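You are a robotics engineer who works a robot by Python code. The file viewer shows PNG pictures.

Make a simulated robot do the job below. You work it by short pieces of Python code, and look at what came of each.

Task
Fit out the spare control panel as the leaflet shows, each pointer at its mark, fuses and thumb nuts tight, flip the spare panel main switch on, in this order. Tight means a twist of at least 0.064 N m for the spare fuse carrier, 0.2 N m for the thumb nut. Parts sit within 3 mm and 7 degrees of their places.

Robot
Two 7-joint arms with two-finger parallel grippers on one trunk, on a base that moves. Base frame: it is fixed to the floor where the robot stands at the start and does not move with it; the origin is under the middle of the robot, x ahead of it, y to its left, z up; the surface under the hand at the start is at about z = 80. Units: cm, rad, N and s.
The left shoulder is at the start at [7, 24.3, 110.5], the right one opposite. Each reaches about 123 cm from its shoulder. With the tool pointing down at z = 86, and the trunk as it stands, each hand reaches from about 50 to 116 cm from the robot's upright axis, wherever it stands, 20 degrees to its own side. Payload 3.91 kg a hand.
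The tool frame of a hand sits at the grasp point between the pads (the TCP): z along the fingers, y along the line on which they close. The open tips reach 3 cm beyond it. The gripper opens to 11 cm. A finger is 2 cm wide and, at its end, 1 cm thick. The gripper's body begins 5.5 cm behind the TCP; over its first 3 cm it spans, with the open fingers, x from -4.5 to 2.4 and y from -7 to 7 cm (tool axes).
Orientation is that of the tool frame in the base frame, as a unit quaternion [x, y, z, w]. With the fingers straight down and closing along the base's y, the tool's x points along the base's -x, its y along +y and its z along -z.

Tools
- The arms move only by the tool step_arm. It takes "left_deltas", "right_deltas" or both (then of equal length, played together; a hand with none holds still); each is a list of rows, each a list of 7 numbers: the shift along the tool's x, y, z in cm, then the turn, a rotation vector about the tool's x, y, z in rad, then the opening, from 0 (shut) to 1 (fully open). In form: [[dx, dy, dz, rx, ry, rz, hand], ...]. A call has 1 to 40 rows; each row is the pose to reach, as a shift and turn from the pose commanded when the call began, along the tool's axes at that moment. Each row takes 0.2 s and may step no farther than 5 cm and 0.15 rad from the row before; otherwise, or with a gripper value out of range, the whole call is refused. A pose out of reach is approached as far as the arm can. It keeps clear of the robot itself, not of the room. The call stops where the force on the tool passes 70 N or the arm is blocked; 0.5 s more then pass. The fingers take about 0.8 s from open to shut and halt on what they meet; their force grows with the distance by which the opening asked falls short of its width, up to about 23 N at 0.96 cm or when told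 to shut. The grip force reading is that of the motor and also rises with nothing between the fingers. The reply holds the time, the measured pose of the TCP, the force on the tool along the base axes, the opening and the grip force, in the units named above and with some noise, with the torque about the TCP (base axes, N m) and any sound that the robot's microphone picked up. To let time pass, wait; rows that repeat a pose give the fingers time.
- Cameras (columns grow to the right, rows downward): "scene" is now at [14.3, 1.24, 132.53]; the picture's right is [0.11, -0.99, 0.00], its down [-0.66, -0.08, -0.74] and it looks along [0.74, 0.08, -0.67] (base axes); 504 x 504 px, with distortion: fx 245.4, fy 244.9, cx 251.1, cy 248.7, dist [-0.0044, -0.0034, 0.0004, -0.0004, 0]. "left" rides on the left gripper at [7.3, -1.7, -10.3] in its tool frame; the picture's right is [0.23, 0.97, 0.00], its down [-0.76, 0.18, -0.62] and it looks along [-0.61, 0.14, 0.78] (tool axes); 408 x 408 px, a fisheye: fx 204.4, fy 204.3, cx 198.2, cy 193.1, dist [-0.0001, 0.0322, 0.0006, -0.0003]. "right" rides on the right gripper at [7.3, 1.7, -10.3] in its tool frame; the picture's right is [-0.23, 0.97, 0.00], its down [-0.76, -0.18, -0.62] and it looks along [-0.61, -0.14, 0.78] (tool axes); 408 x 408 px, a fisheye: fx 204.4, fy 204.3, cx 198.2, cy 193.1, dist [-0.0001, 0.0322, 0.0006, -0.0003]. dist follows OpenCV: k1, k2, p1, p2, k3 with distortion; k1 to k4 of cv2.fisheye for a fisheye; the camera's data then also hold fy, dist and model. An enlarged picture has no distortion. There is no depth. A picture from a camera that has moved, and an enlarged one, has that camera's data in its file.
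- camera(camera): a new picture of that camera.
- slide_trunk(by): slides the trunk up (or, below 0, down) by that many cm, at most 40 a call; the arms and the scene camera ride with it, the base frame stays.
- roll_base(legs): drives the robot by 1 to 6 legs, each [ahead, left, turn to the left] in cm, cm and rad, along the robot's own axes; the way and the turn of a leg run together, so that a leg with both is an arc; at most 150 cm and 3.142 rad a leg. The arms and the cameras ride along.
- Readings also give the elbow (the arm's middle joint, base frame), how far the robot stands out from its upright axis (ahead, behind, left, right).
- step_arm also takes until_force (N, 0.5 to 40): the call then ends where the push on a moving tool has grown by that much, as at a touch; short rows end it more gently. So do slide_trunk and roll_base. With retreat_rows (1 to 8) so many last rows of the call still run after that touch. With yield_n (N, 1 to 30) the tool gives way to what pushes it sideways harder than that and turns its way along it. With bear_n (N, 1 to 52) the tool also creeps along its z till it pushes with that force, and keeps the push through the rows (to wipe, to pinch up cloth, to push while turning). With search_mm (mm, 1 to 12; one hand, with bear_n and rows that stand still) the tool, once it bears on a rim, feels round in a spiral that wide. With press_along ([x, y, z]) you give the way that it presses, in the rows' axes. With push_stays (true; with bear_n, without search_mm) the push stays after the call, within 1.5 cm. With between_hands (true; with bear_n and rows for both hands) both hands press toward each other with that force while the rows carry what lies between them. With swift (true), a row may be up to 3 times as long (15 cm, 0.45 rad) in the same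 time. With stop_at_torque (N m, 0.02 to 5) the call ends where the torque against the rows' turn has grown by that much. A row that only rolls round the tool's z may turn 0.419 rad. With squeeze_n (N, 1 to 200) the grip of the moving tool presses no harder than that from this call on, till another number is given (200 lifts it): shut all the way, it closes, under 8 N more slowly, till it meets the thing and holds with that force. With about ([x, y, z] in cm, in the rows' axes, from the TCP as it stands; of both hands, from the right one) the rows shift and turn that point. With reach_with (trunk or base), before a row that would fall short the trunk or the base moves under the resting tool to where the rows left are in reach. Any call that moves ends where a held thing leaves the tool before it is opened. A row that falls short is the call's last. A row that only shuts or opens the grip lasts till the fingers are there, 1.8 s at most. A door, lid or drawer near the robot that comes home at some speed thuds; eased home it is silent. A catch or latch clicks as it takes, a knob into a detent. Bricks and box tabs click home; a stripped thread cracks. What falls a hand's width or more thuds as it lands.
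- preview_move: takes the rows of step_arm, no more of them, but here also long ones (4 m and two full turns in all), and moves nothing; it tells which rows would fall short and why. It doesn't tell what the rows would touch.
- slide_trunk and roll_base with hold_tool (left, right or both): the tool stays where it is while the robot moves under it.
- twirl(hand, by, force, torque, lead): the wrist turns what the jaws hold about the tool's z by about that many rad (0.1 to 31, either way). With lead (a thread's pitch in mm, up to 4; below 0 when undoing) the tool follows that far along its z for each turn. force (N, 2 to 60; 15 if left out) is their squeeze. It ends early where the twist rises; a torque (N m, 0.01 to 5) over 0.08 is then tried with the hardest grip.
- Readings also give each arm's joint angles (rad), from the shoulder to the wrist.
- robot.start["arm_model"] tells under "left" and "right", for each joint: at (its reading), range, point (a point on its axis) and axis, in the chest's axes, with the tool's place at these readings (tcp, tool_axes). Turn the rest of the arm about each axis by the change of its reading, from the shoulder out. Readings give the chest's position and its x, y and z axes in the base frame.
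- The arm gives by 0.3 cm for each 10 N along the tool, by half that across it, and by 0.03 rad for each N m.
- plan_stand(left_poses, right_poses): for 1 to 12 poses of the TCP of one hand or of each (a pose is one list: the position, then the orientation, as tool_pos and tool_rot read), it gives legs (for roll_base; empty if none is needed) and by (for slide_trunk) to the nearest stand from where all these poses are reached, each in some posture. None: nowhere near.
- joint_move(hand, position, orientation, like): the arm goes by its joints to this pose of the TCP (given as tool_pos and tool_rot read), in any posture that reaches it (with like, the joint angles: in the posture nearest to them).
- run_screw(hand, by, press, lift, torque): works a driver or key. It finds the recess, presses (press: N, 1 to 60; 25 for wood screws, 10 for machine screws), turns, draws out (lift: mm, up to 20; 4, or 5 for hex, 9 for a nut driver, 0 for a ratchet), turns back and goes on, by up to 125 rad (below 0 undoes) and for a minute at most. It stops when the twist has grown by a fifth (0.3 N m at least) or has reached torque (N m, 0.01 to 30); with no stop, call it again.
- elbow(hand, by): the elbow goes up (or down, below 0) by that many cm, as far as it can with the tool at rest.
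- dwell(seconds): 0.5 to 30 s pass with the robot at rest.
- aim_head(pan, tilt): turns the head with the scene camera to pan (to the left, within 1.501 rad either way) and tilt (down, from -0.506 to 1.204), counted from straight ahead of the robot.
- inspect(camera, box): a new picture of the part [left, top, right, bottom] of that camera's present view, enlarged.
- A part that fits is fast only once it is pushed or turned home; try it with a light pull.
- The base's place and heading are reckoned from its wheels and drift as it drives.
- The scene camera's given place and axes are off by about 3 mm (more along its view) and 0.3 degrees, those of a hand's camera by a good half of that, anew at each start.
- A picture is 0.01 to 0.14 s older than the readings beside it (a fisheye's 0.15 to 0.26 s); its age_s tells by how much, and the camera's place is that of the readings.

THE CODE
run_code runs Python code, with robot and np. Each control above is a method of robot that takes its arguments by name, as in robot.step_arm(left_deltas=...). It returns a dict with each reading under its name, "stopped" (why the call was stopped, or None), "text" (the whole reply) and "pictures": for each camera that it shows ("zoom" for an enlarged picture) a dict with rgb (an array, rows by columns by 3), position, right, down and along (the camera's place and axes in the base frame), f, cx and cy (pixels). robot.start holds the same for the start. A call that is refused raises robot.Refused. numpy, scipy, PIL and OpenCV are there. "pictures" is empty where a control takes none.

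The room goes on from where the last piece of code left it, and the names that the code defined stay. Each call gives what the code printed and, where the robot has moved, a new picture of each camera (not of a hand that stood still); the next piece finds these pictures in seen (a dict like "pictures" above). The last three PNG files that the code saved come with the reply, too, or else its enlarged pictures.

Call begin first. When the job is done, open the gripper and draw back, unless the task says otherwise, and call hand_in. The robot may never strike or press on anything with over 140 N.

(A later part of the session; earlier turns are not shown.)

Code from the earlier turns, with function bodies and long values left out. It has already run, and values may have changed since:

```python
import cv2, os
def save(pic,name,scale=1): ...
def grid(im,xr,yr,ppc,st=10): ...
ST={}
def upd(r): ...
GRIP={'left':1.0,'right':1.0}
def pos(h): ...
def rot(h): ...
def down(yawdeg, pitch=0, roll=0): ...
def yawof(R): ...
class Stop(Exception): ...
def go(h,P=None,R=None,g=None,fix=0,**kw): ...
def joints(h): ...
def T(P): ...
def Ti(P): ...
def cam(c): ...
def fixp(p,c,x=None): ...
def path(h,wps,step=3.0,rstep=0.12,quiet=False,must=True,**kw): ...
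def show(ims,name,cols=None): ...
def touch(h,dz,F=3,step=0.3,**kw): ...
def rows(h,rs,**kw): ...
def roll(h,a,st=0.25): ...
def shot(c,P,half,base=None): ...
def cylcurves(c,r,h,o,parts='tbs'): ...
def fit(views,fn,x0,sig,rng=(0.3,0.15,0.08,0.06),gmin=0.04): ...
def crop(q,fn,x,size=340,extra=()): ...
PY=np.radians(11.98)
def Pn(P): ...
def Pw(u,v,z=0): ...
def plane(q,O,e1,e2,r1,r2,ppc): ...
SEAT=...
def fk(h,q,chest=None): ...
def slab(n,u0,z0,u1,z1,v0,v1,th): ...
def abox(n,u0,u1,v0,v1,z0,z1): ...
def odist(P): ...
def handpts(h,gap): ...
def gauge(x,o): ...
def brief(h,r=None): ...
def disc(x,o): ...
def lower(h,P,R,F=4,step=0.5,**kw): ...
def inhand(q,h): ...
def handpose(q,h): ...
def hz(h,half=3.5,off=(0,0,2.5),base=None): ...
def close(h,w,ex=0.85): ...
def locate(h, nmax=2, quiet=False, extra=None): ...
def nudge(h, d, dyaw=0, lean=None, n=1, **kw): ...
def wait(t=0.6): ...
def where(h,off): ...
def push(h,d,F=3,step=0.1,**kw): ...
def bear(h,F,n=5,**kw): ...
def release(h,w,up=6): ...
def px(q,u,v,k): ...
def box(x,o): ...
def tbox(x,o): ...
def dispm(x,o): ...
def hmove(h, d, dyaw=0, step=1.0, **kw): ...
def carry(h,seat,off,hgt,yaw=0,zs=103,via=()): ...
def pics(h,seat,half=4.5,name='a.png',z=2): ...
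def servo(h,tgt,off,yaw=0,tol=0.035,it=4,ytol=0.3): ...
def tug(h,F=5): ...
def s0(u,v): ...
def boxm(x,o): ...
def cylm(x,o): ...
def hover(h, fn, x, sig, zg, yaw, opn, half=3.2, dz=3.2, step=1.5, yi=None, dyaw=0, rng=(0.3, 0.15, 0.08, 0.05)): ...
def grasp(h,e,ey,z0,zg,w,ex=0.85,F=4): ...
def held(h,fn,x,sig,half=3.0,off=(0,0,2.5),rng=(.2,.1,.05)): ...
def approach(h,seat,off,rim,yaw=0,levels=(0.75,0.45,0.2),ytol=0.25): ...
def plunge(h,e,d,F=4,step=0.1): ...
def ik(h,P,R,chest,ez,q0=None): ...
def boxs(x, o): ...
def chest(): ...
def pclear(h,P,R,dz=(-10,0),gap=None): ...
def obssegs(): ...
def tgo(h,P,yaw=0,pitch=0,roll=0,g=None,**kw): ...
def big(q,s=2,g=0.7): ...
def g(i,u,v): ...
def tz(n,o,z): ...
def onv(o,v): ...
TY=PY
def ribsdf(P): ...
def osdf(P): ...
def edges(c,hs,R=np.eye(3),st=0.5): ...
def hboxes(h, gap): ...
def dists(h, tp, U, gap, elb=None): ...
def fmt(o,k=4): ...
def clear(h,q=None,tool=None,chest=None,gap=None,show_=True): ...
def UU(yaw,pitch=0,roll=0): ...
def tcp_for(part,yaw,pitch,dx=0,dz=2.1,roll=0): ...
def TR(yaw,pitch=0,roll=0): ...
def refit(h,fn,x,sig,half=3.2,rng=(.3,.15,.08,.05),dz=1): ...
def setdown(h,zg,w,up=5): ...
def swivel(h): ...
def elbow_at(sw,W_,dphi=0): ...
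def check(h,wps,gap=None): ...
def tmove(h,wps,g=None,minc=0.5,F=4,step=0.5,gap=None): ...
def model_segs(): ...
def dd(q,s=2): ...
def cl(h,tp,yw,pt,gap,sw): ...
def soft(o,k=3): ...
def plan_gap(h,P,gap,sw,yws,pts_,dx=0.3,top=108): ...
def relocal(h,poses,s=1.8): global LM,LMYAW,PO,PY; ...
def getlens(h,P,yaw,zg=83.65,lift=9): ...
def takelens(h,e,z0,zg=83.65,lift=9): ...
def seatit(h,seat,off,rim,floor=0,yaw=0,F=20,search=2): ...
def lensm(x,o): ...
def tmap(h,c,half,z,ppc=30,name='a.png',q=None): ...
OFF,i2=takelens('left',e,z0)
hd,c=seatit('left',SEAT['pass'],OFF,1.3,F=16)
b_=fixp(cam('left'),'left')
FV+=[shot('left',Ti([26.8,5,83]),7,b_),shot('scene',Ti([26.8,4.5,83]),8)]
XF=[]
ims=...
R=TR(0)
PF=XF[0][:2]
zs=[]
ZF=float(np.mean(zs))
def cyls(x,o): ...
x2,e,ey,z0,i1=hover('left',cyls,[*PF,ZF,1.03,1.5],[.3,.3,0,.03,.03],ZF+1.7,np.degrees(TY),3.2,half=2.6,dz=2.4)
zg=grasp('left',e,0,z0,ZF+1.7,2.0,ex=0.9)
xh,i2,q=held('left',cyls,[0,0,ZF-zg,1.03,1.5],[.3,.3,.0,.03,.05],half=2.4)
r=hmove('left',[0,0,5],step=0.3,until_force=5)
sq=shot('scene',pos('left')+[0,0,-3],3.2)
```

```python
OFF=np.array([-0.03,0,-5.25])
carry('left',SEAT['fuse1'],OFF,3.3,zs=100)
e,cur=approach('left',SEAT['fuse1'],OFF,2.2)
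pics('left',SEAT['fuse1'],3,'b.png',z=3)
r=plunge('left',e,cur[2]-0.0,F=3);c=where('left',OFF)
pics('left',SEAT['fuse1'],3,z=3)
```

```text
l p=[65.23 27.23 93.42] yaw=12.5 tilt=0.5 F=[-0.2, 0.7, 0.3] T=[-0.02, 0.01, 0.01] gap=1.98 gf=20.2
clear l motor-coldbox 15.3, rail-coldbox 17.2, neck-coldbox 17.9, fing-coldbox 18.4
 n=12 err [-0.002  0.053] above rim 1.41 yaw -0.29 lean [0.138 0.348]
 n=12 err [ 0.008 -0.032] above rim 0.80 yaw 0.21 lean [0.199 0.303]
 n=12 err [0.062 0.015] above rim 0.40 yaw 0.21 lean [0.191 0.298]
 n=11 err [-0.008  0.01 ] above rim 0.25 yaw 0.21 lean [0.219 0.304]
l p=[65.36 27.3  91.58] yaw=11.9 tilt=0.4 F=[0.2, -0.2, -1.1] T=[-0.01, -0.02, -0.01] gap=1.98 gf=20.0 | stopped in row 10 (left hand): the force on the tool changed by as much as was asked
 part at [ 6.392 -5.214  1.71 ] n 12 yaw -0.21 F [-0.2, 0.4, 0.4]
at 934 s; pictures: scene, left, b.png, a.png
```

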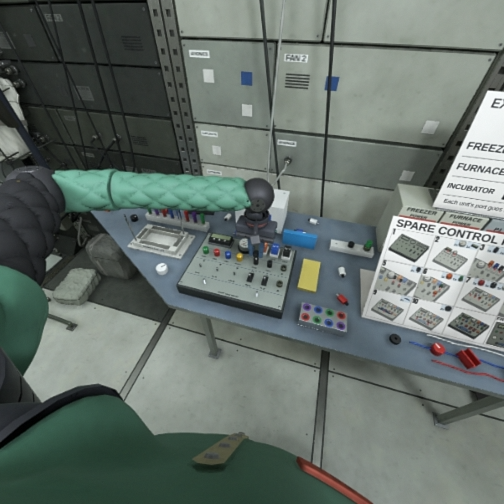

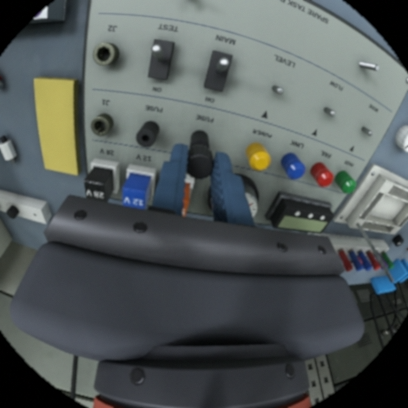

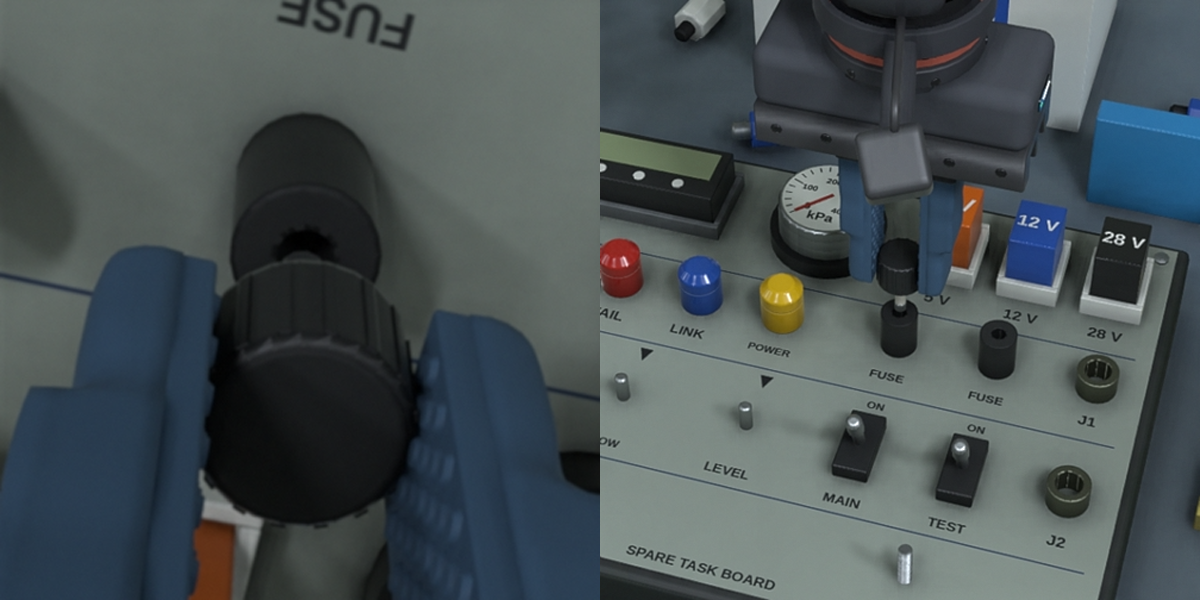

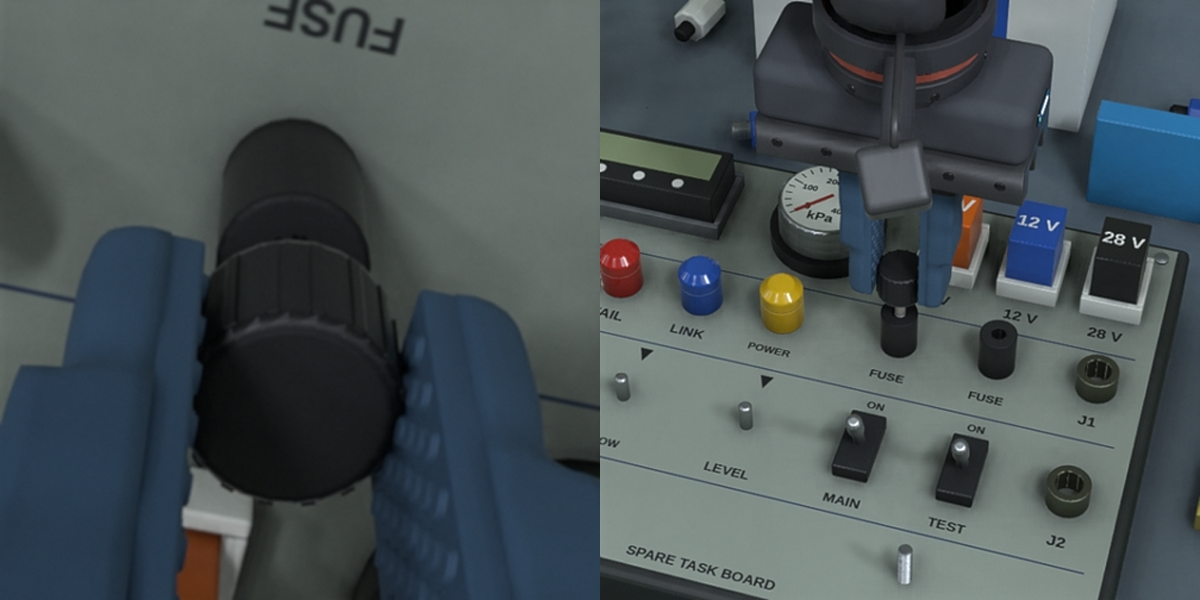

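```python
r=bear('left',5,12);c=where('left',OFF)
save(np.zeros((8,8,3),np.uint8),'a.png')
```

```text
l p=[65.19 27.53 90.42] yaw=11.8 tilt=0.4 F=[-4.3, 0.3, 4.3] T=[0.0, 0.1, -0.01] gap=1.98 gf=19.9
 part at [ 6.357 -5.2    0.632] n 10 yaw -0.24 F [-4.2, 0.4, 4.2]
at 937 s; pictures: scene, left, a.png
```

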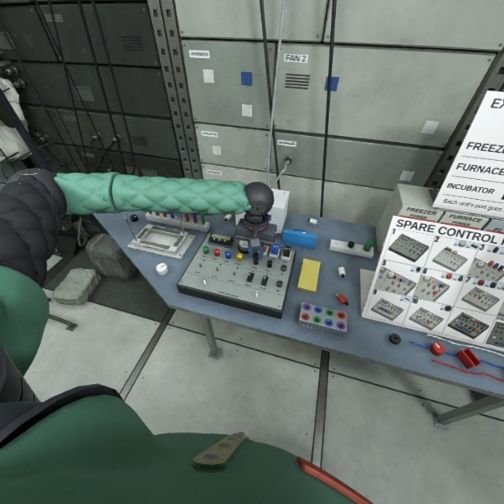

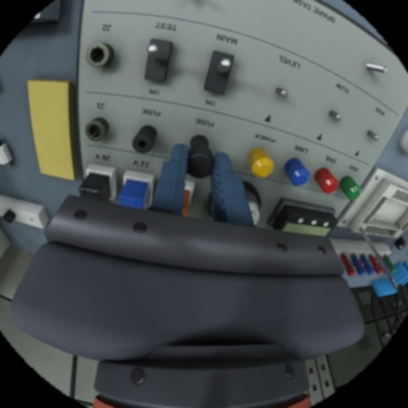

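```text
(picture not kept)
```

```python
def ease(h,k=0.014):
    f=np.array(wait(0.8)[h+'_contact_force']);d=np.array([f[0],f[1],0])*k
    if np.hypot(f[0],f[1])>1.8: rows(h,[[*(rot(h).T@d),0,0,0,GRIP[h]]]*2)
    print(' ease',f,'->',wait(0.8)[h+'_contact_force'])
ease('left')
r=bear('left',6,10);c=where('left',OFF)
def turn(h,a,F=None,st=0.12,**kw):
    n=int(np.ceil(abs(a)/st));r=rows(h,[[0,0,0,0,0,a*i/n,GRIP[h]] for i in range(1,n+1)],**({'bear_n':F} if F else {}),**kw);brief(h,r);return r
r=turn('left',1.5,5,stop_at_torque=0.08);c=where('left',OFF)
r=turn('left',1.5,5,stop_at_torque=0.08);c=where('left',OFF);joints('left')
save(np.zeros((8,8,3),np.uint8),'a.png')
```

```text
ease [-3.7 -0.8  4.2] -> [-3.8, 0.1, 4.1]
l p=[65.18 27.53 90.42] yaw=11.8 tilt=0.4 F=[-1.9, 0.7, 6.2] T=[0.03, 0.1, 0.0] gap=1.98 gf=20.4
 part at [ 6.359 -5.2    0.629] n 10 yaw -0.21 F [-1.7, 0.9, 6.1]
l p=[65.17 27.51 90.37] yaw=-73.9 tilt=0.2 F=[-3.9, -2.7, 6.4] T=[0.02, -0.02, 0.02] gap=1.98 gf=20.2
 part at [ 6.41  -5.179  0.572] n 6 yaw -86.10 F [-3.6, 0.2, 6.0]
l p=[65.08 27.33 90.3 ] yaw=-159.6 tilt=0.3 F=[-3.7, 0.4, 6.1] T=[0.1, 0.15, -0.01] gap=1.98 gf=20.3
 part at [ 6.428 -5.22   0.516] n 10 yaw -171.91 F [-5.6, -0.3, 5.5]
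left [1.395, 0.841, -1.665, 2.079, 1.354, -1.426, -1.73] elbow [37.34, 68.9, 116.96] chest [6.03, -1.1, 124.43] base [5.16, -1.22, 0.202]
at 949 s; pictures: scene, left, a.png
```

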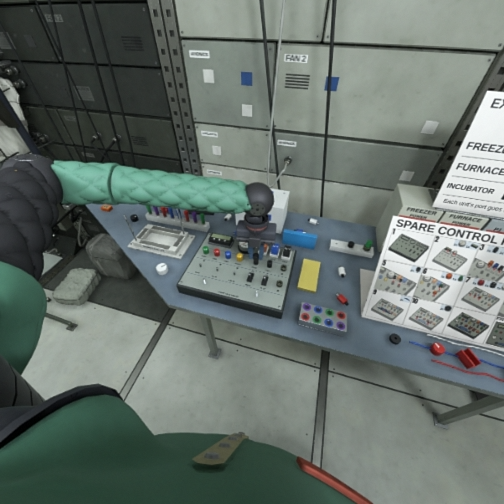

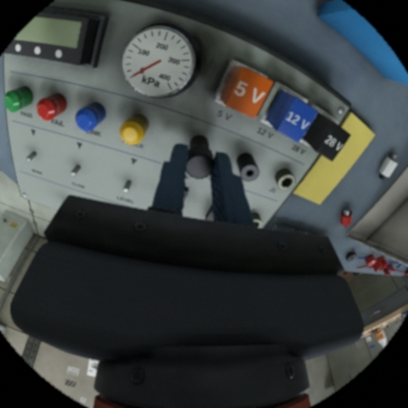

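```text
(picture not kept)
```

```python
def opn(h,w): rows(h,[[0,0,0,0,0,0,w/11]]*2);wait(0.5)
rows('left',[[0,0,-0.12,0,0,0,GRIP['left']]]*2);opn('left',3.0)
roll('left',-3.0);brief('left')
servo('left',[*SEAT['fuse1'],0.5],[0,0,-5.25],yaw=0,tol=0.04,it=3,ytol=3)
r=upd(robot.twirl(hand='left',by=12,force=15,torque=0.1,lead=2.3));brief('left',r);GRIP['left']=ST['left_finger_gap']/11;joints('left')
c=where('left',OFF)
pics('left',SEAT['fuse1'],3,z=3)
```

```text
l p=[65.21 27.37 90.22] yaw=12.3 tilt=0.1 F=[0.0, 0.2, -0.1] T=[-0.03, 0.0, 0.01] gap=2.97 gf=0.1
 servo n=10 err [ 0.005 -0.083  0.099] yaw 0.08 lean [-0.095  0.028]
 servo n=11 err [-0.     0.036 -0.063] yaw 0.13 lean [-0.135  0.031]
l p=[65.15 27.3  90.09] yaw=-116.0 tilt=0.1 F=[0.6, 0.6, -0.5] T=[0.01, 0.0, -0.01] gap=3.20 gf=0.1 | fingers rolled: 6.144 / strokes: 4 / stopped: the twist at the wrist rose to the torque asked for
left [1.166, 0.833, -1.395, 2.082, 1.267, -1.59, -1.0] elbow [35.3, 68.17, 109.39] chest [6.06, -1.06, 124.4] base [5.16, -1.22, 0.202]
 part at [ 6.431 -5.163  0.333] n 10 yaw -128.04 F [0.0, 0.0, 0.2]
at 980 s; pictures: scene, left, a.png
```

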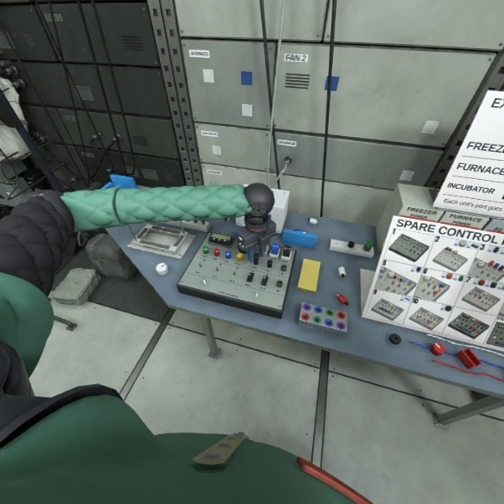

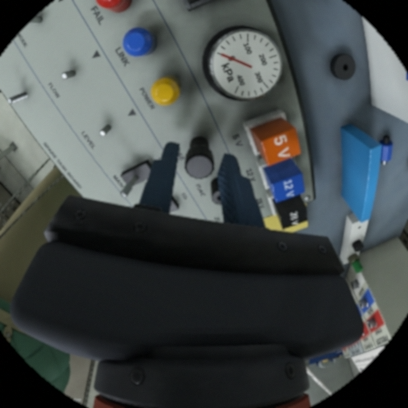

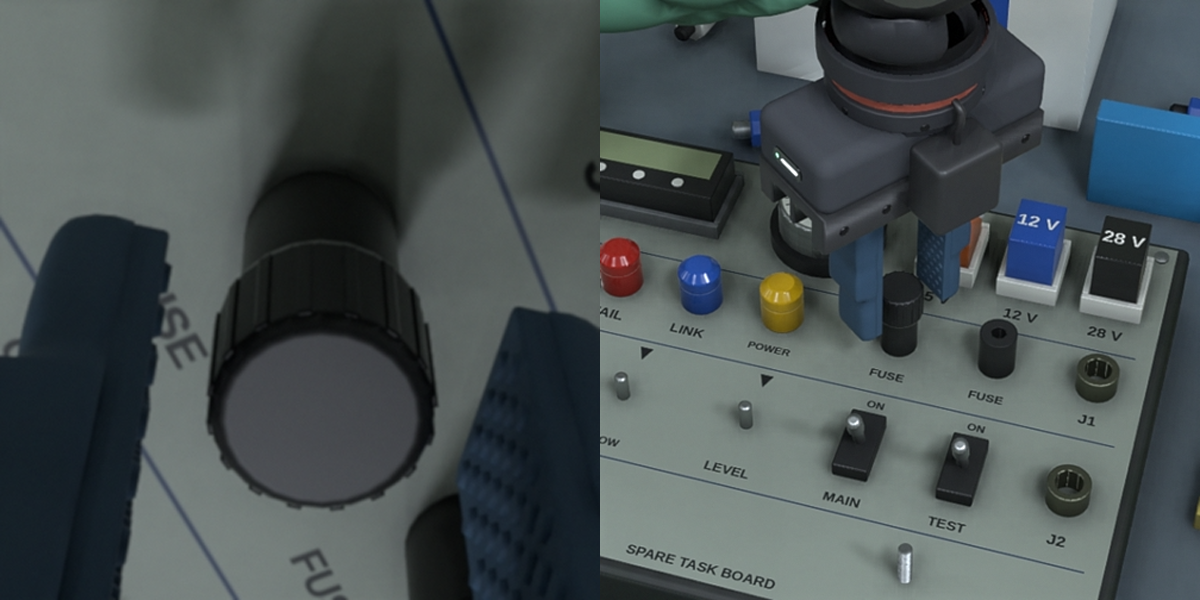

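```python
def tq(h,n=8):
    v=np.array([wait(0.5)[h+'_wrist_torque'] for i in range(n)]);return v[:,2].mean(),v[:,2].std()/np.sqrt(n)
def proof(h,w,target,st=0.012,nmax=14):
    t0=tq(h);close(h,w,0.95);t1=tq(h);print('open %.3f shut %.3f +-%.3f'%(t0[0],t1[0],t1[1]));tot=0;best_=0
    for i in range(nmax):
        rows(h,[[0,0,0,0,0,st,GRIP[h]]]*2);tot+=st;t=tq(h,6);best_=max(best_,t[0]);print(' turned %.3f twist %.3f +-%.3f'%(tot,t[0],t[1]),'yaw %.1f'%yawof(rot(h)),ST[h+'_contact_force'])
        if t[0]>=target: break
    return best_
b=proof('left',2.0,0.085)
```

```text
l p=[65.18 27.34 90.04] yaw=-116.0 tilt=0.2 F=[-0.3, 0.6, -0.3] T=[0.01, 0.03, -0.02] gap=1.98 gf=20.4
open -0.007 shut -0.046 +-0.011
 turned 0.012 twist 0.083 +-0.007 yaw -116.4 [1.7, 1.3, -0.1]
 turned 0.024 twist 0.113 +-0.014 yaw -117.1 [1.3, 1.6, 0.1]
at 996 s; pictures: scene, left
```

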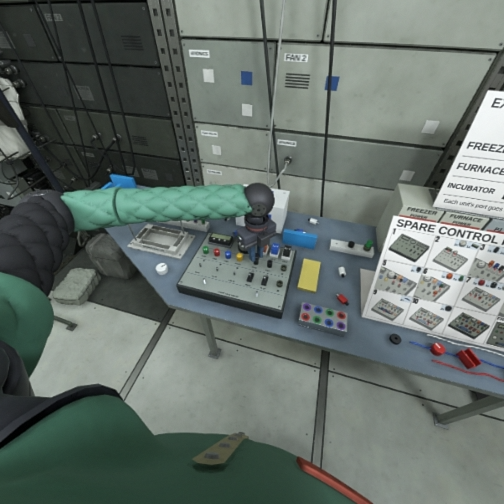

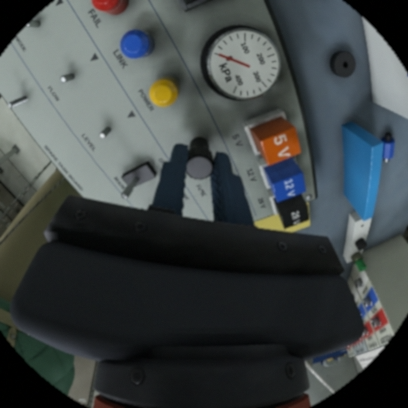

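```python
release('left',3.0,8)
R=TR(0);PF=XF[1][:2]
tmove('left',[([12,30,101],(-60,0)),([26,8,99],(0,0)),([*T([*PF,0])[:2],91],(0,0))],F=0,step=2,minc=2,g=3.2/11)
check('left',[([*PF,85.5],R)])
x2,e,ey,z0,i1=hover('left',cyls,[*PF,ZF,1.03,1.5],[.3,.3,0,.03,.03],ZF+1.7,np.degrees(TY),3.2,half=2.6,dz=2.4)
zg=grasp('left',e,0,z0,ZF+1.7,2.0,ex=0.9)
xh,i2,q=held('left',cyls,[0,0,ZF-zg,1.03,1.5],[.3,.3,.0,.03,.05],half=2.4)
r=hmove('left',[0,0,5],step=0.3,until_force=5);brief('left',r);wait()
if r['stopped']: raise Stop('stuck')
OFF=np.array([xh[0],0,xh[2]-3.5])
carry('left',SEAT['fuse2'],OFF,3.3,zs=100,yaw=60,via=[Ti([24,16,100])]);joints('left')
e,cur=approach('left',SEAT['fuse2'],OFF,2.2,yaw=60)
r=plunge('left',e,cur[2]-0.0,F=3);c=where('left',OFF)
show([i1,i2],'b.png');pics('left',SEAT['fuse2'],3,z=3)
```

```text
l p=[65.35 27.27 98.04] yaw=-117.0 tilt=0.4 F=[0.2, 0.5, 0.1] T=[-0.01, -0.03, 0.0] gap=2.98 gf=0.0
 path worst at [26.627  5.76  93.667] cam-leaflet 3.0, arm-leaflet 5.4, rail-rack 6.1, fing-rack 8.7
[26.628  4.664 91.03 ] elbow [  1.318  48.462 106.31 ] sw -111 clear l cam-leaflet 3.5, arm-leaflet 4.9, rail-rack 5.0, neck-rack 7.5
 path worst at [26.68   4.66  90.108] cam-leaflet 4.0, rail-rack 5.0, arm-leaflet 5.1, neck-rack 7.4
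clear l rail-rack 5.0, cam-leaflet 5.4, arm-leaflet 6.5, neck-rack 7.3
hover fit [90.601  1.643 83.82   1.047  1.357] n=67/68 med=0.007 err [-0.066  0.05 ] yaw 0.00 z 88.01987905295354
l p=[90.61  1.63 85.64] yaw=12.1 tilt=0.3 F=[-0.6, -0.6, -0.2] T=[-0.03, 0.0, -0.02] gap=1.97 gf=20.8
held [-0.004 -0.009 -1.74   1.016  1.515] n=29/68 med=0.005
l p=[90.44  1.69 90.6 ] yaw=12.1 tilt=0.3 F=[0.4, 0.2, -0.7] T=[0.0, 0.02, 0.0] gap=1.97 gf=20.6
l p=[66.11 23.07 93.36] yaw=72.0 tilt=0.3 F=[-0.1, 0.3, -0.4] T=[-0.03, 0.02, -0.02] gap=1.97 gf=21.2
clear l rail-coldbox 13.8, fore-rod1 14.7, motor-coldbox 16.1, fing-coldbox 16.9
left [1.134, 0.742, -1.293, 2.082, 1.271, -1.702, 2.33] elbow [38.69, 65.1, 107.33] chest [6.25, -1.09, 124.4] base [5.16, -1.22, 0.202]
 n=11 err [ 0.019 -0.175] above rim 1.47 yaw 0.28 lean [-0.168 -0.334]
 n=10 err [-0.053 -0.05 ] above rim 0.72 yaw 0.29 lean [-0.129 -0.339]
 n=10 err [0.048 0.014] above rim 0.47 yaw -0.21 lean [-0.073 -0.403]
 n=10 err [-0.049  0.036] above rim 0.13 yaw -0.21 lean [-0.027 -0.367]
l p=[66.25 22.75 91.79] yaw=72.4 tilt=0.3 F=[0.0, 0.6, 0.3] T=[0.0, 0.0, 0.02] gap=1.97 gf=21.4 | stopped in row 6 (left hand): the force on the tool changed by as much as was asked
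 part at [ 6.419 -9.82   2.13 ] n 10 yaw 60.21 F [-1.3, -0.5, 0.1]
at 1031 s; pictures: scene, left, b.png, a.png
```

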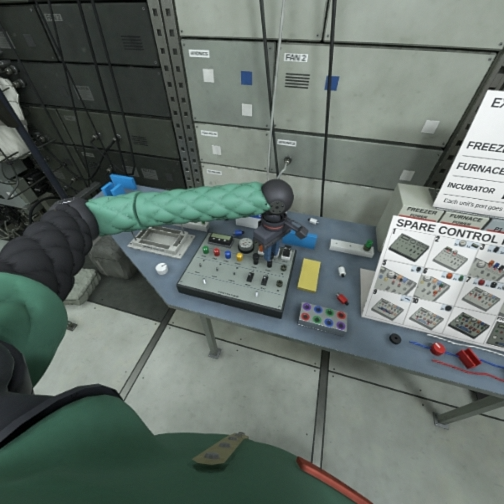

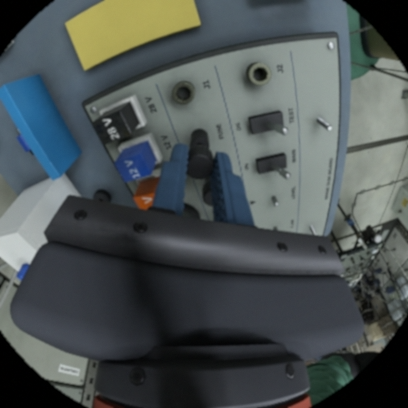

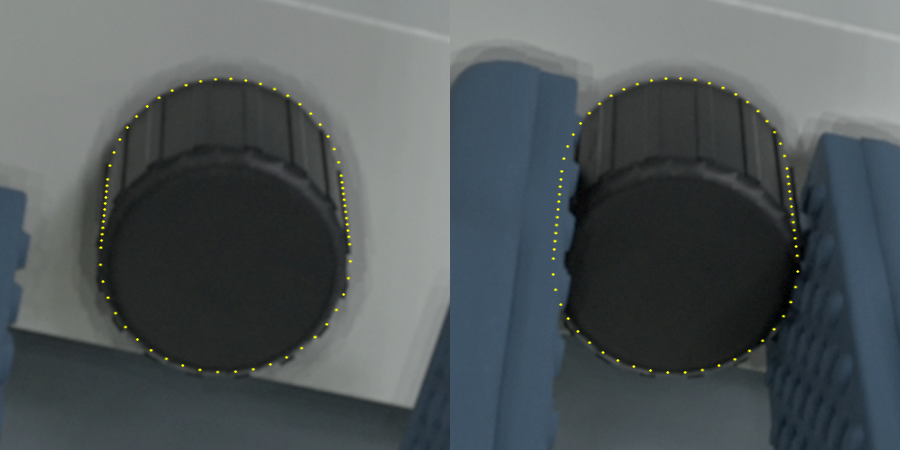

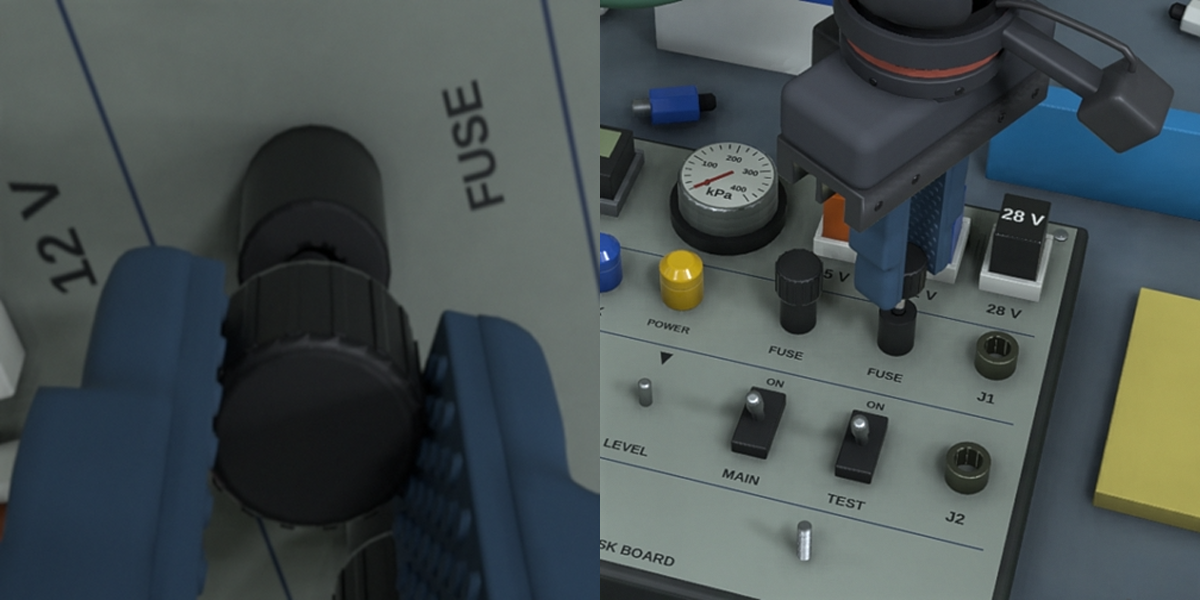

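```python
r=bear('left',5,12);c=where('left',OFF)
if c[2]>1.8:
    r=bear('left',6,5,search_mm=1.5);c=where('left',OFF)
elif c[2]>0.8:
    r=bear('left',5,12);c=where('left',OFF)
save(np.zeros((8,8,3),np.uint8),'a.png')
```

```text
l p=[66.1  22.84 90.36] yaw=72.3 tilt=0.1 F=[-2.0, -0.4, 4.6] T=[-0.04, 0.11, -0.03] gap=1.97 gf=20.6
 part at [ 6.38  -9.811  0.602] n 10 yaw 60.16 F [-3.6, -0.8, 4.3]
at 1034 s; pictures: scene, left, a.png
```

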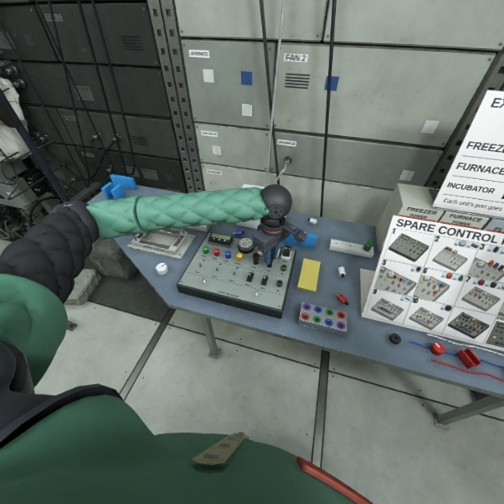

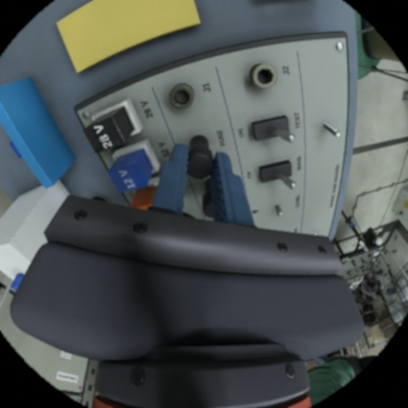

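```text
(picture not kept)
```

```python
r=turn('left',1.5,5,stop_at_torque=0.08);r=turn('left',1.5,5,stop_at_torque=0.08);c=where('left',OFF)
if c[2]>0.56: raise Stop('not threading')
rows('left',[[0,0,-0.12,0,0,0,GRIP['left']]]*2);opn('left',3.0)
roll('left',-2.0);r=upd(robot.elbow(hand='left',by=10));brief('left',r);joints('left')
servo('left',[*SEAT['fuse2'],0.5],[0,0,OFF[2]],yaw=0,tol=0.04,it=3,ytol=5)
r=upd(robot.twirl(hand='left',by=12,force=15,torque=0.1,lead=2.3));brief('left',r);GRIP['left']=ST['left_finger_gap']/11;joints('left')
c=where('left',OFF)
b=proof('left',2.0,0.085)
pics('left',SEAT['fuse2'],3,z=3)
```

```text
l p=[66.1  22.84 90.31] yaw=-13.6 tilt=0.1 F=[-2.5, -1.2, 4.0] T=[0.05, 0.15, 0.04] gap=1.97 gf=20.9
l p=[66.18 22.88 90.3 ] yaw=-99.5 tilt=0.2 F=[-3.5, -1.7, 3.6] T=[-0.02, -0.03, 0.02] gap=1.97 gf=21.0
 part at [ 6.411 -9.799  0.482] n 6 yaw -111.72 F [-3.8, -0.9, 4.0]
l p=[66.28 22.89 90.25] yaw=15.1 tilt=0.4 F=[0.4, -0.6, 1.0] T=[0.01, -0.01, -0.03] gap=2.96 gf=0.0
left [1.361, 0.756, -1.63, 2.061, 1.33, -1.466, 1.384] elbow [40.57, 65.8, 115.6] chest [6.16, -1.18, 124.73] base [5.16, -1.22, 0.202]
 servo n=12 err [-0.057 -0.096 -0.002] yaw -2.85 lean [-0.074 -0.288]
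 servo n=12 err [-0.023  0.008 -0.029] yaw -2.83 lean [-0.101 -0.322]
l p=[66.19 22.71 89.92] yaw=-118.7 tilt=0.1 F=[0.3, -0.2, -0.7] T=[-0.01, 0.05, -0.02] gap=3.19 gf=0.1 | fingers rolled: 6.301 / strokes: 4 / stopped: the twist at the wrist rose to the torque asked for
left [1.262, 0.756, -1.515, 2.058, 1.295, -1.534, -0.97] elbow [39.74, 65.52, 112.0] chest [6.17, -1.17, 124.73] base [5.16, -1.22, 0.202]
 part at [ 6.421 -9.847  0.275] n 8 yaw -130.86 F [-0.2, 0.9, 1.2]
l p=[66.14 22.69 89.97] yaw=-118.8 tilt=0.2 F=[-1.3, 1.3, 0.7] T=[0.02, -0.02, -0.06] gap=1.97 gf=20.3
open -0.006 shut -0.025 +-0.007
 turned 0.012 twist 0.088 +-0.005 yaw -119.1 [1.8, 1.3, 1.9]
at 1086 s; pictures: scene, left, a.png
```

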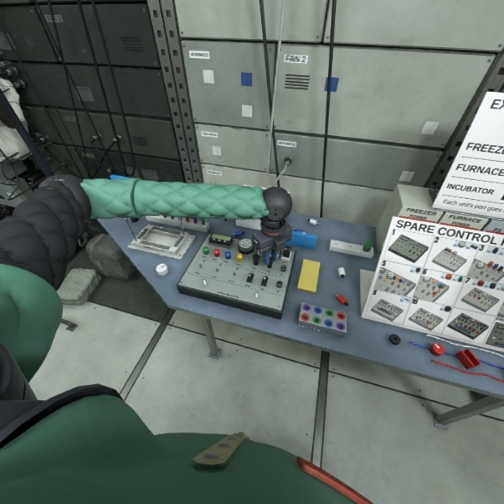

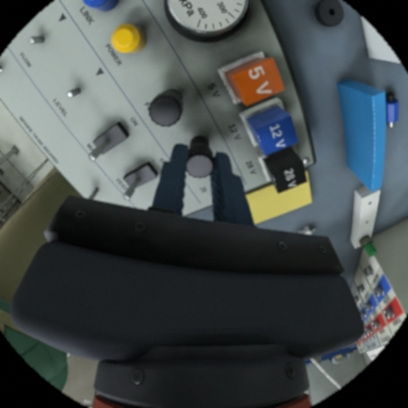

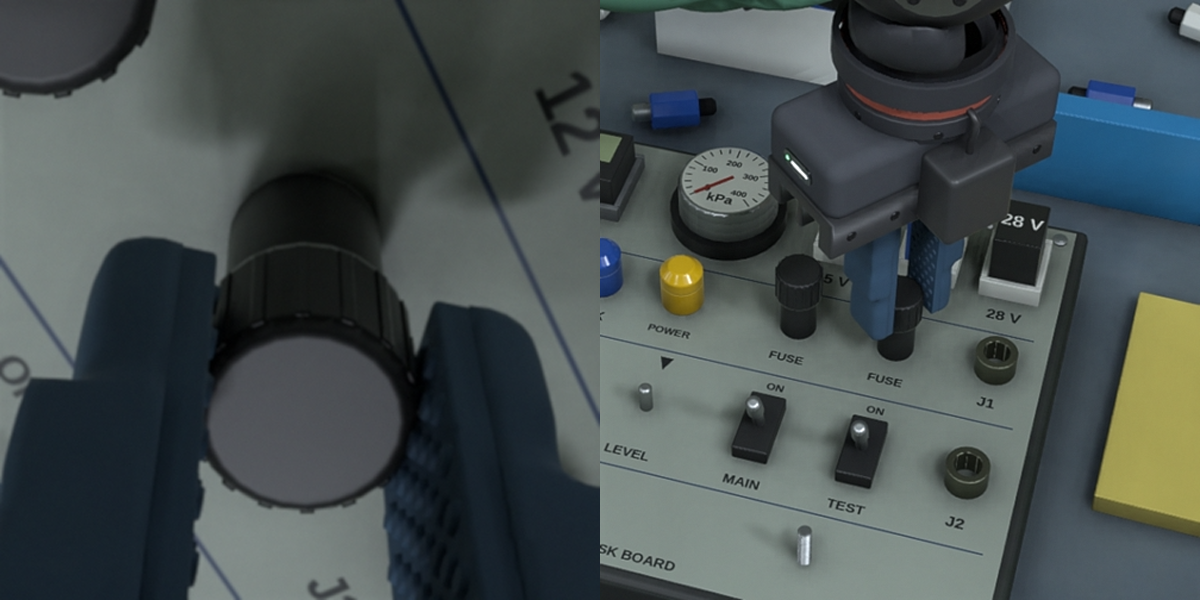

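```python
rows('left',[[0,0,0,0,0,0.01,GRIP['left']]]*2);print(tq('left',8))
release('left',3.0,8)
tmove('left',[([12,28,102],(-60,0)),([25,8,101],(-40,0))],F=0,step=2,minc=2,g=3.0/11)
r=upd(robot.elbow(hand='left',by=6))
tmove('left',[([26,0.5,96],(-40,0))],F=0,step=1.5,minc=1.5)
for yw in(-30,-40,-50): print(yw,fmt(cl('left',[26.9,-0.8,87.3],yw,0,3,swivel('left'))))
def plugm(x,o):
    c=np.array(x[:3]);return cylcurves(c,x[3],x[4],o,'ts')+cylcurves(c-[0,0,x[4]],x[5],x[6],o,'bs')
VP=[shot('left',Ti([26.9,-0.8,84.5]),3.5),FV[1],FV[3]]
XP,s=fit(VP,plugm,[*Ti([26.9,-0.8,86.4]),.88,2.3,1.28,1.8],[.3,.3,.4,.05,.3,.05,.3],rng=(.3,.15,.08,.05));print(T(XP[:3]),XP[3:],s)
show([crop(q,plugm,XP,400) for q in VP+[FV[5]]],'a.png')
```

```text
(np.float64(0.0975), np.float64(0.007654655446197431))
l p=[66.12 22.7  98.21] yaw=-120.3 tilt=0.4 F=[0.3, 0.1, -0.5] T=[0.02, 0.01, -0.02] gap=2.95 gf=0.0
 path worst at [ 25.   8. 101.] rail-leaflet 6.8, fing-leaflet 9.6, neck-leaflet 10.7, cam-leaflet 11.4
[ 25.295   8.259 100.74 ] elbow [  2.756  53.697 115.27 ] sw -102 clear l rail-leaflet 7.1, fing-leaflet 9.9, neck-leaflet 10.9, cam-leaflet 11.6
 path worst at [26.   0.5 96. ] motor-rack 2.5, cam-leaflet 4.0, rail-rack 4.1, fing-rack 5.5
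[25.828  0.459 96.08 ] elbow [  4.373  46.239 118.29 ] sw -92 clear l motor-rack 2.6, cam-leaflet 3.8, rail-rack 4.2, arm-leaflet 5.3
-30 motor-rack 1.4, rail-rack 2.1, neck-rack 2.1, wrist-rack 3.3
-40 motor-rack 0.9, neck-rack 2.1, rail-rack 2.6, wrist-rack 3.3
-50 motor-rack 0.9, neck-rack 2.1, rail-rack 2.9, wrist-rack 3.3
[26.897 -0.733 86.208] [0.884 1.9   1.203 1.62 ] n=324/336 med=0.018
at 1103 s; pictures: scene, left, a.png
```

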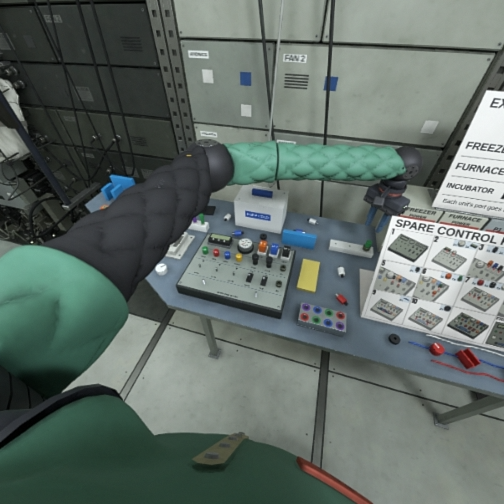

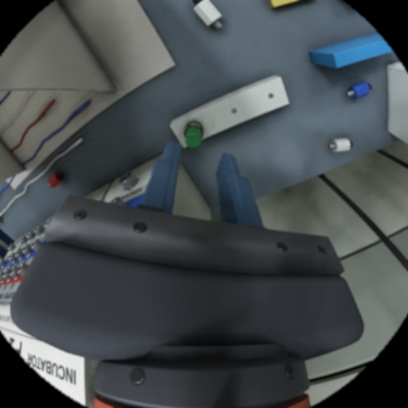

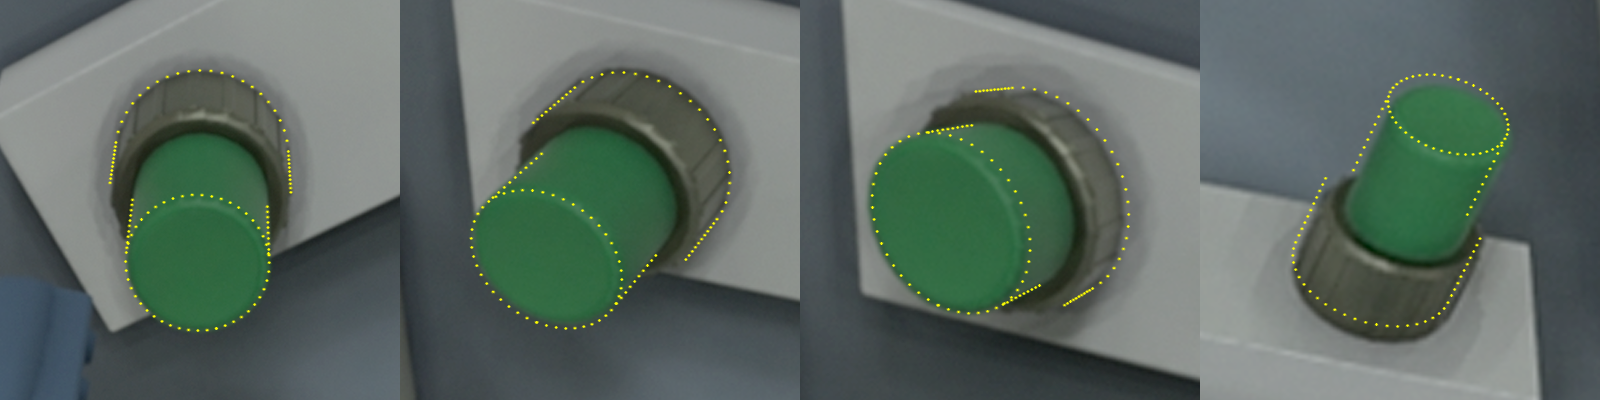

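```python
for yw in(-10,-15,-20,-25): print(yw,fmt(cl('left',[26.9,-0.75,87.3],yw,0,3,swivel('left'))),'|',fmt(cl('left',[26.9,-0.75,94],yw,0,3,swivel('left')),2))
tmove('left',[([26.9,-0.73,93],(-22,0)),([26.9,-0.73,90.2],(-22,0))],F=3,minc=1.3,g=0.0,gap=3)
zs=[]
for i in range(2):
    r=touch('left',2,2.5,0.1);wait();zs.append(pos('left')[2]-3);zs.append(handpose(fixp(cam('left'),'left'),'left')[0][2]-3);hmove('left',[0,0,0.8])
print(zs);ZPL=float(np.mean(zs));HP=ZPL-82.33
def plugm(x,o):
    c=np.array(x[:3]);return cylcurves(c,x[3],x[4],o,'fs')+cylcurves(c-[0,0,x[4]],x[5],x[6]-x[4],o,'bs')
x2,e,ey,z0,i1=hover('left',plugm,[*XP[:2],ZPL,.88,HP-1.4,1.2,HP],[.3,.3,0,.03,0,.03,.05],ZPL+1.05,np.degrees(TY)-22,3.0,half=2.8,dz=2.6,step=0.5)
zg=grasp('left',e,0,z0,ZPL+1.05,1.72,ex=0.9,F=3);clear('left')
xh,i2,q=held('left',plugm,[0,0,ZPL-zg,*x2[3:]],[.3,.3,0,.03,0,.03,.05],half=2.6)
r=hmove('left',[0,0,3.5],step=0.3,until_force=5);brief('left',r);wait()
sq=shot('scene',pos('left')+[0,0,-3],3.2)
show([i1,i2,cv2.resize(big(hz('left',3,(0,0,4)),1),(450,450)),cv2.resize(big(sq,1),(450,450))],'a.png')
```

```text
-10 rail-rack 0.7, neck-rack 2.1, motor-rack 2.7, fing-rack 2.7 | rail-rack 0.7, cam-leaflet 2.0
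-15 rail-rack 1.1, neck-rack 2.1, motor-rack 2.3, fing-rack 2.9 | rail-rack 1.1, cam-leaflet 1.9
-20 rail-rack 1.4, motor-rack 2.0, neck-rack 2.1, fing-rack 3.0 | rail-rack 1.4, cam-leaflet 1.9
-25 motor-rack 1.7, rail-rack 1.8, neck-rack 2.1, fing-rack 3.3 | motor-rack 1.7, rail-rack 1.8
 path worst at [26.9  -0.73 93.  ] rail-rack 1.6, motor-rack 1.9, cam-leaflet 2.3, fing-rack 3.1
[26.819 -0.651 90.53 ] elbow [  3.866  44.476 115.27 ] sw -93 clear l rail-rack 1.7, motor-rack 2.0, neck-rack 2.3, cam-leaflet 3.5
l p=[91.59 -3.66 88.99] yaw=-10.3 tilt=0.4 F=[0.3, 0.9, -0.3] T=[-0.02, 0.02, 0.03] gap=0.00 gf=18.2 | stopped in row 17 (left hand): the force on the tool changed by as much as was asked
l p=[91.56 -3.62 89.08] yaw=-10.3 tilt=0.2 F=[-0.3, 0.4, 1.3] T=[0.05, 0.0, -0.03] gap=0.00 gf=18.1 | stopped in row 11 (left hand): the force on the tool changed by as much as was asked
[np.float64(85.98), np.float64(85.9103969440263), np.float64(86.08), np.float64(85.9117189385812)]
clear l rail-rack 1.4, motor-rack 1.9, neck-rack 2.1, fing-rack 3.0
hover fit [91.746 -3.55  85.971  0.888  2.241  1.21   3.513] n=88/88 med=0.008 err [ 0.017 -0.094] yaw 0.00 z 89.65410360983832
l p=[91.77 -3.72 86.96] yaw=-9.9 tilt=0.1 F=[-0.2, 0.6, 0.7] T=[0.01, 0.0, -0.01] gap=1.67 gf=20.2
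clear l rail-rack 1.3, motor-rack 1.7, neck-rack 1.9, wrist-rack 2.9
held [-0.022 -0.005 -1.036  0.898  2.241  1.202  3.608] n=29/88 med=0.004
l p=[91.69 -3.63 90.56] yaw=-9.9 tilt=0.2 F=[0.0, -1.2, -0.1] T=[0.01, 0.02, 0.02] gap=1.67 gf=19.8
at 1126 s; pictures: scene, left, a.png
```

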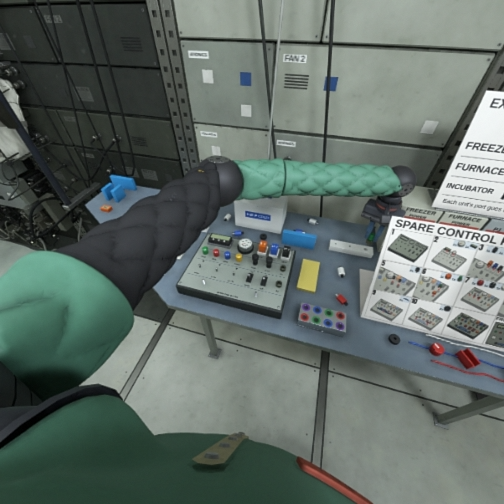

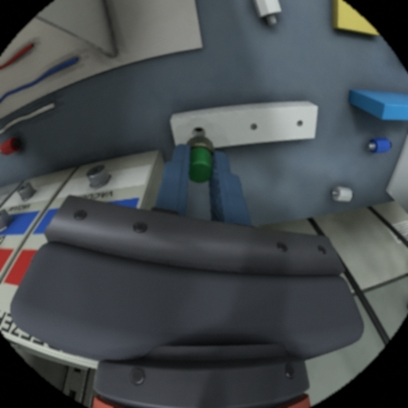

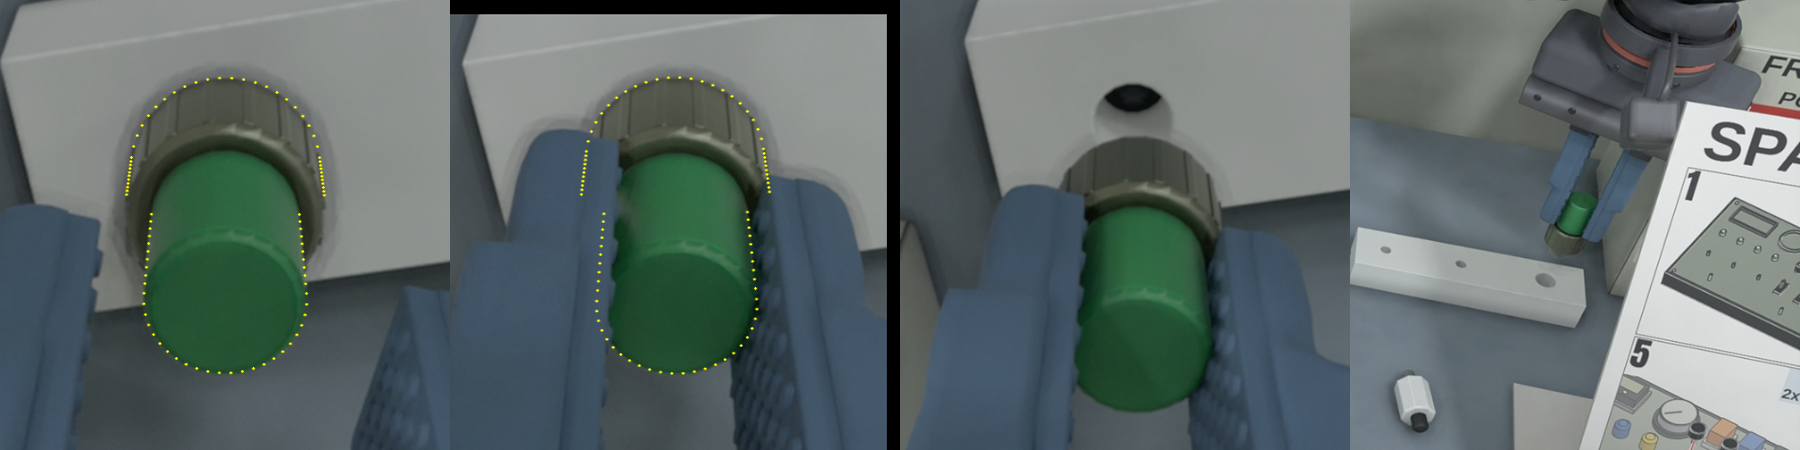

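```python
tmove('left',[([26.9,6,92],(-22,0)),([24,14,104],(-22,0)),([-8,24,132],(-10,0))],F=0,step=1.5,minc=1.2,gap=1.8)
upd(robot.aim_head(pan=0.1,tilt=0.4));wait()
sq=shot('scene',pos('left')+[0,0,-3],2.5);R=rot('left')
d=pos('left')-sq['position'];d[2]=0;d/=np.linalg.norm(d);side=np.cross([0,0,1],d)
im=plane(sq,pos('left'),np.array([0,0,1.]),side,(-7,1),(-3,3),100);save(grid((255*(im/255.)**0.6).astype(np.uint8),(-7,1),(-3,3),100,1),'a.png');print(sq['position']-pos('left'))
```

```text
path worst at [26.953  0.133 90.749] rail-rack 1.8, motor-rack 2.8, neck-rack 3.0, cam-leaflet 3.5
[ -8.25   23.944 131.86 ] elbow [ -6.828  73.232 139.84 ] sw -90 clear l fing-leaflet 37.7, rail-leaflet 41.3, fore-rod1 41.7, motor-leaflet 41.9
[-32.092 -10.852  17.714]
at 1138 s; pictures: scene, left, a.png
```

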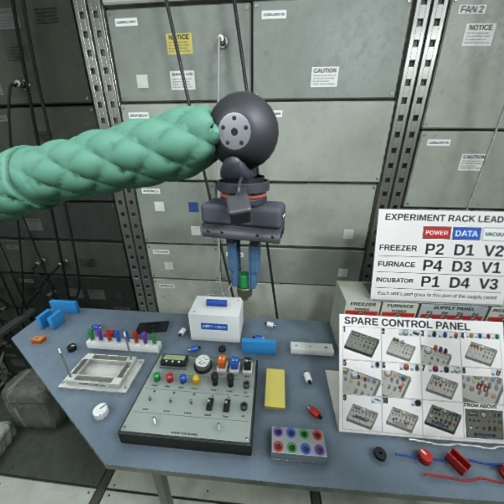

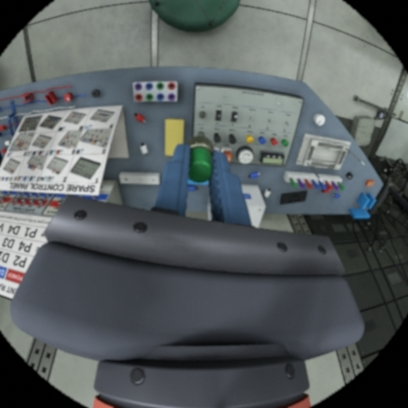

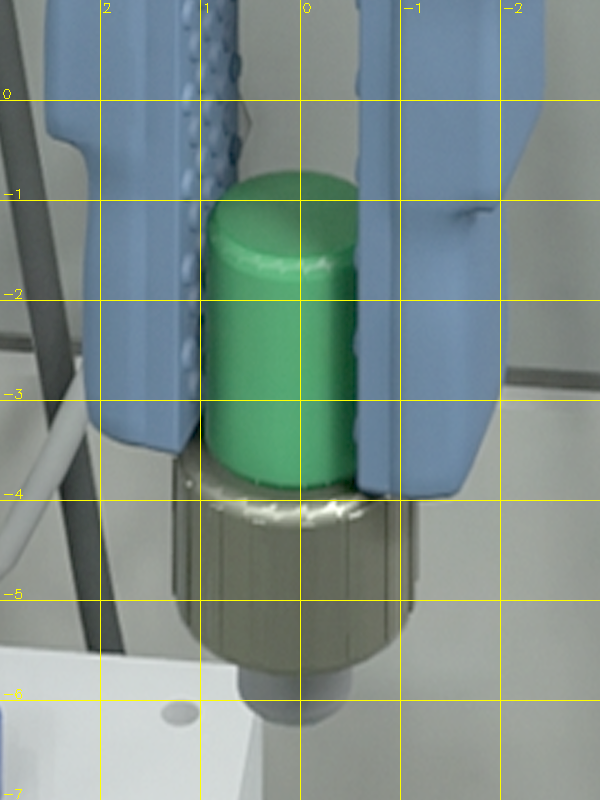

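```python
upd(robot.aim_head(pan=0.2,tilt=0.85))
OFF=np.array([-0.02,0,-5.74])
go('left',Pw(*SEAT['J1'],16),down(np.degrees(PY)),step=2.5,quiet=True)
carry('left',SEAT['J1'],OFF,2.3,zs=96)
hd,c=seatit('left',SEAT['J1'],OFF,1.2,floor=0.1,F=18)
pics('left',SEAT['J1'],3,z=2)
```

```text
l p=[67.28 18.32 92.68] yaw=12.1 tilt=0.3 F=[-0.4, 0.2, -0.3] T=[0.02, -0.02, 0.01] gap=1.67 gf=20.0
clear l motor-coldbox 15.1, rail-coldbox 17.0, neck-coldbox 17.8, fing-coldbox 18.3
 n=17 err [-0.056 -0.046] above rim 1.28 yaw 0.17 lean [-0.081 -0.277]
 n=14 err [0.031 0.083] above rim 0.74 yaw 0.17 lean [-0.056 -0.298]
 n=14 err [ 0.077 -0.002] above rim 0.48 yaw 0.17 lean [-0.059 -0.288]
 n=14 err [-0.06  -0.071] above rim 0.19 yaw 0.17 lean [-0.059 -0.288]
l p=[67.01 18.42 91.21] yaw=12.1 tilt=0.3 F=[1.4, -0.2, -1.7] T=[0.0, -0.04, 0.01] gap=1.67 gf=20.3 | stopped in row 7 (left hand): the force on the tool changed by as much as was asked
l p=[67.06 18.3  90.99] yaw=12.1 tilt=0.1 F=[0.1, -1.9, 7.2] T=[-0.08, 0.06, -0.01] gap=1.67 gf=20.5
 part at [  6.394 -14.383   0.691] n 14 yaw -0.18 F [-0.4, -1.3, 7.5]
l p=[67.13 18.35 90.45] yaw=12.1 tilt=0.1 F=[-2.1, -0.6, 17.9] T=[-0.01, 0.08, 0.0] gap=1.67 gf=20.3 | heard: snap
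 part at [  6.403 -14.381   0.168] n 14 yaw -0.17 F [-1.7, -1.1, 17.8]
at 1159 s; pictures: scene, left, a.png
```

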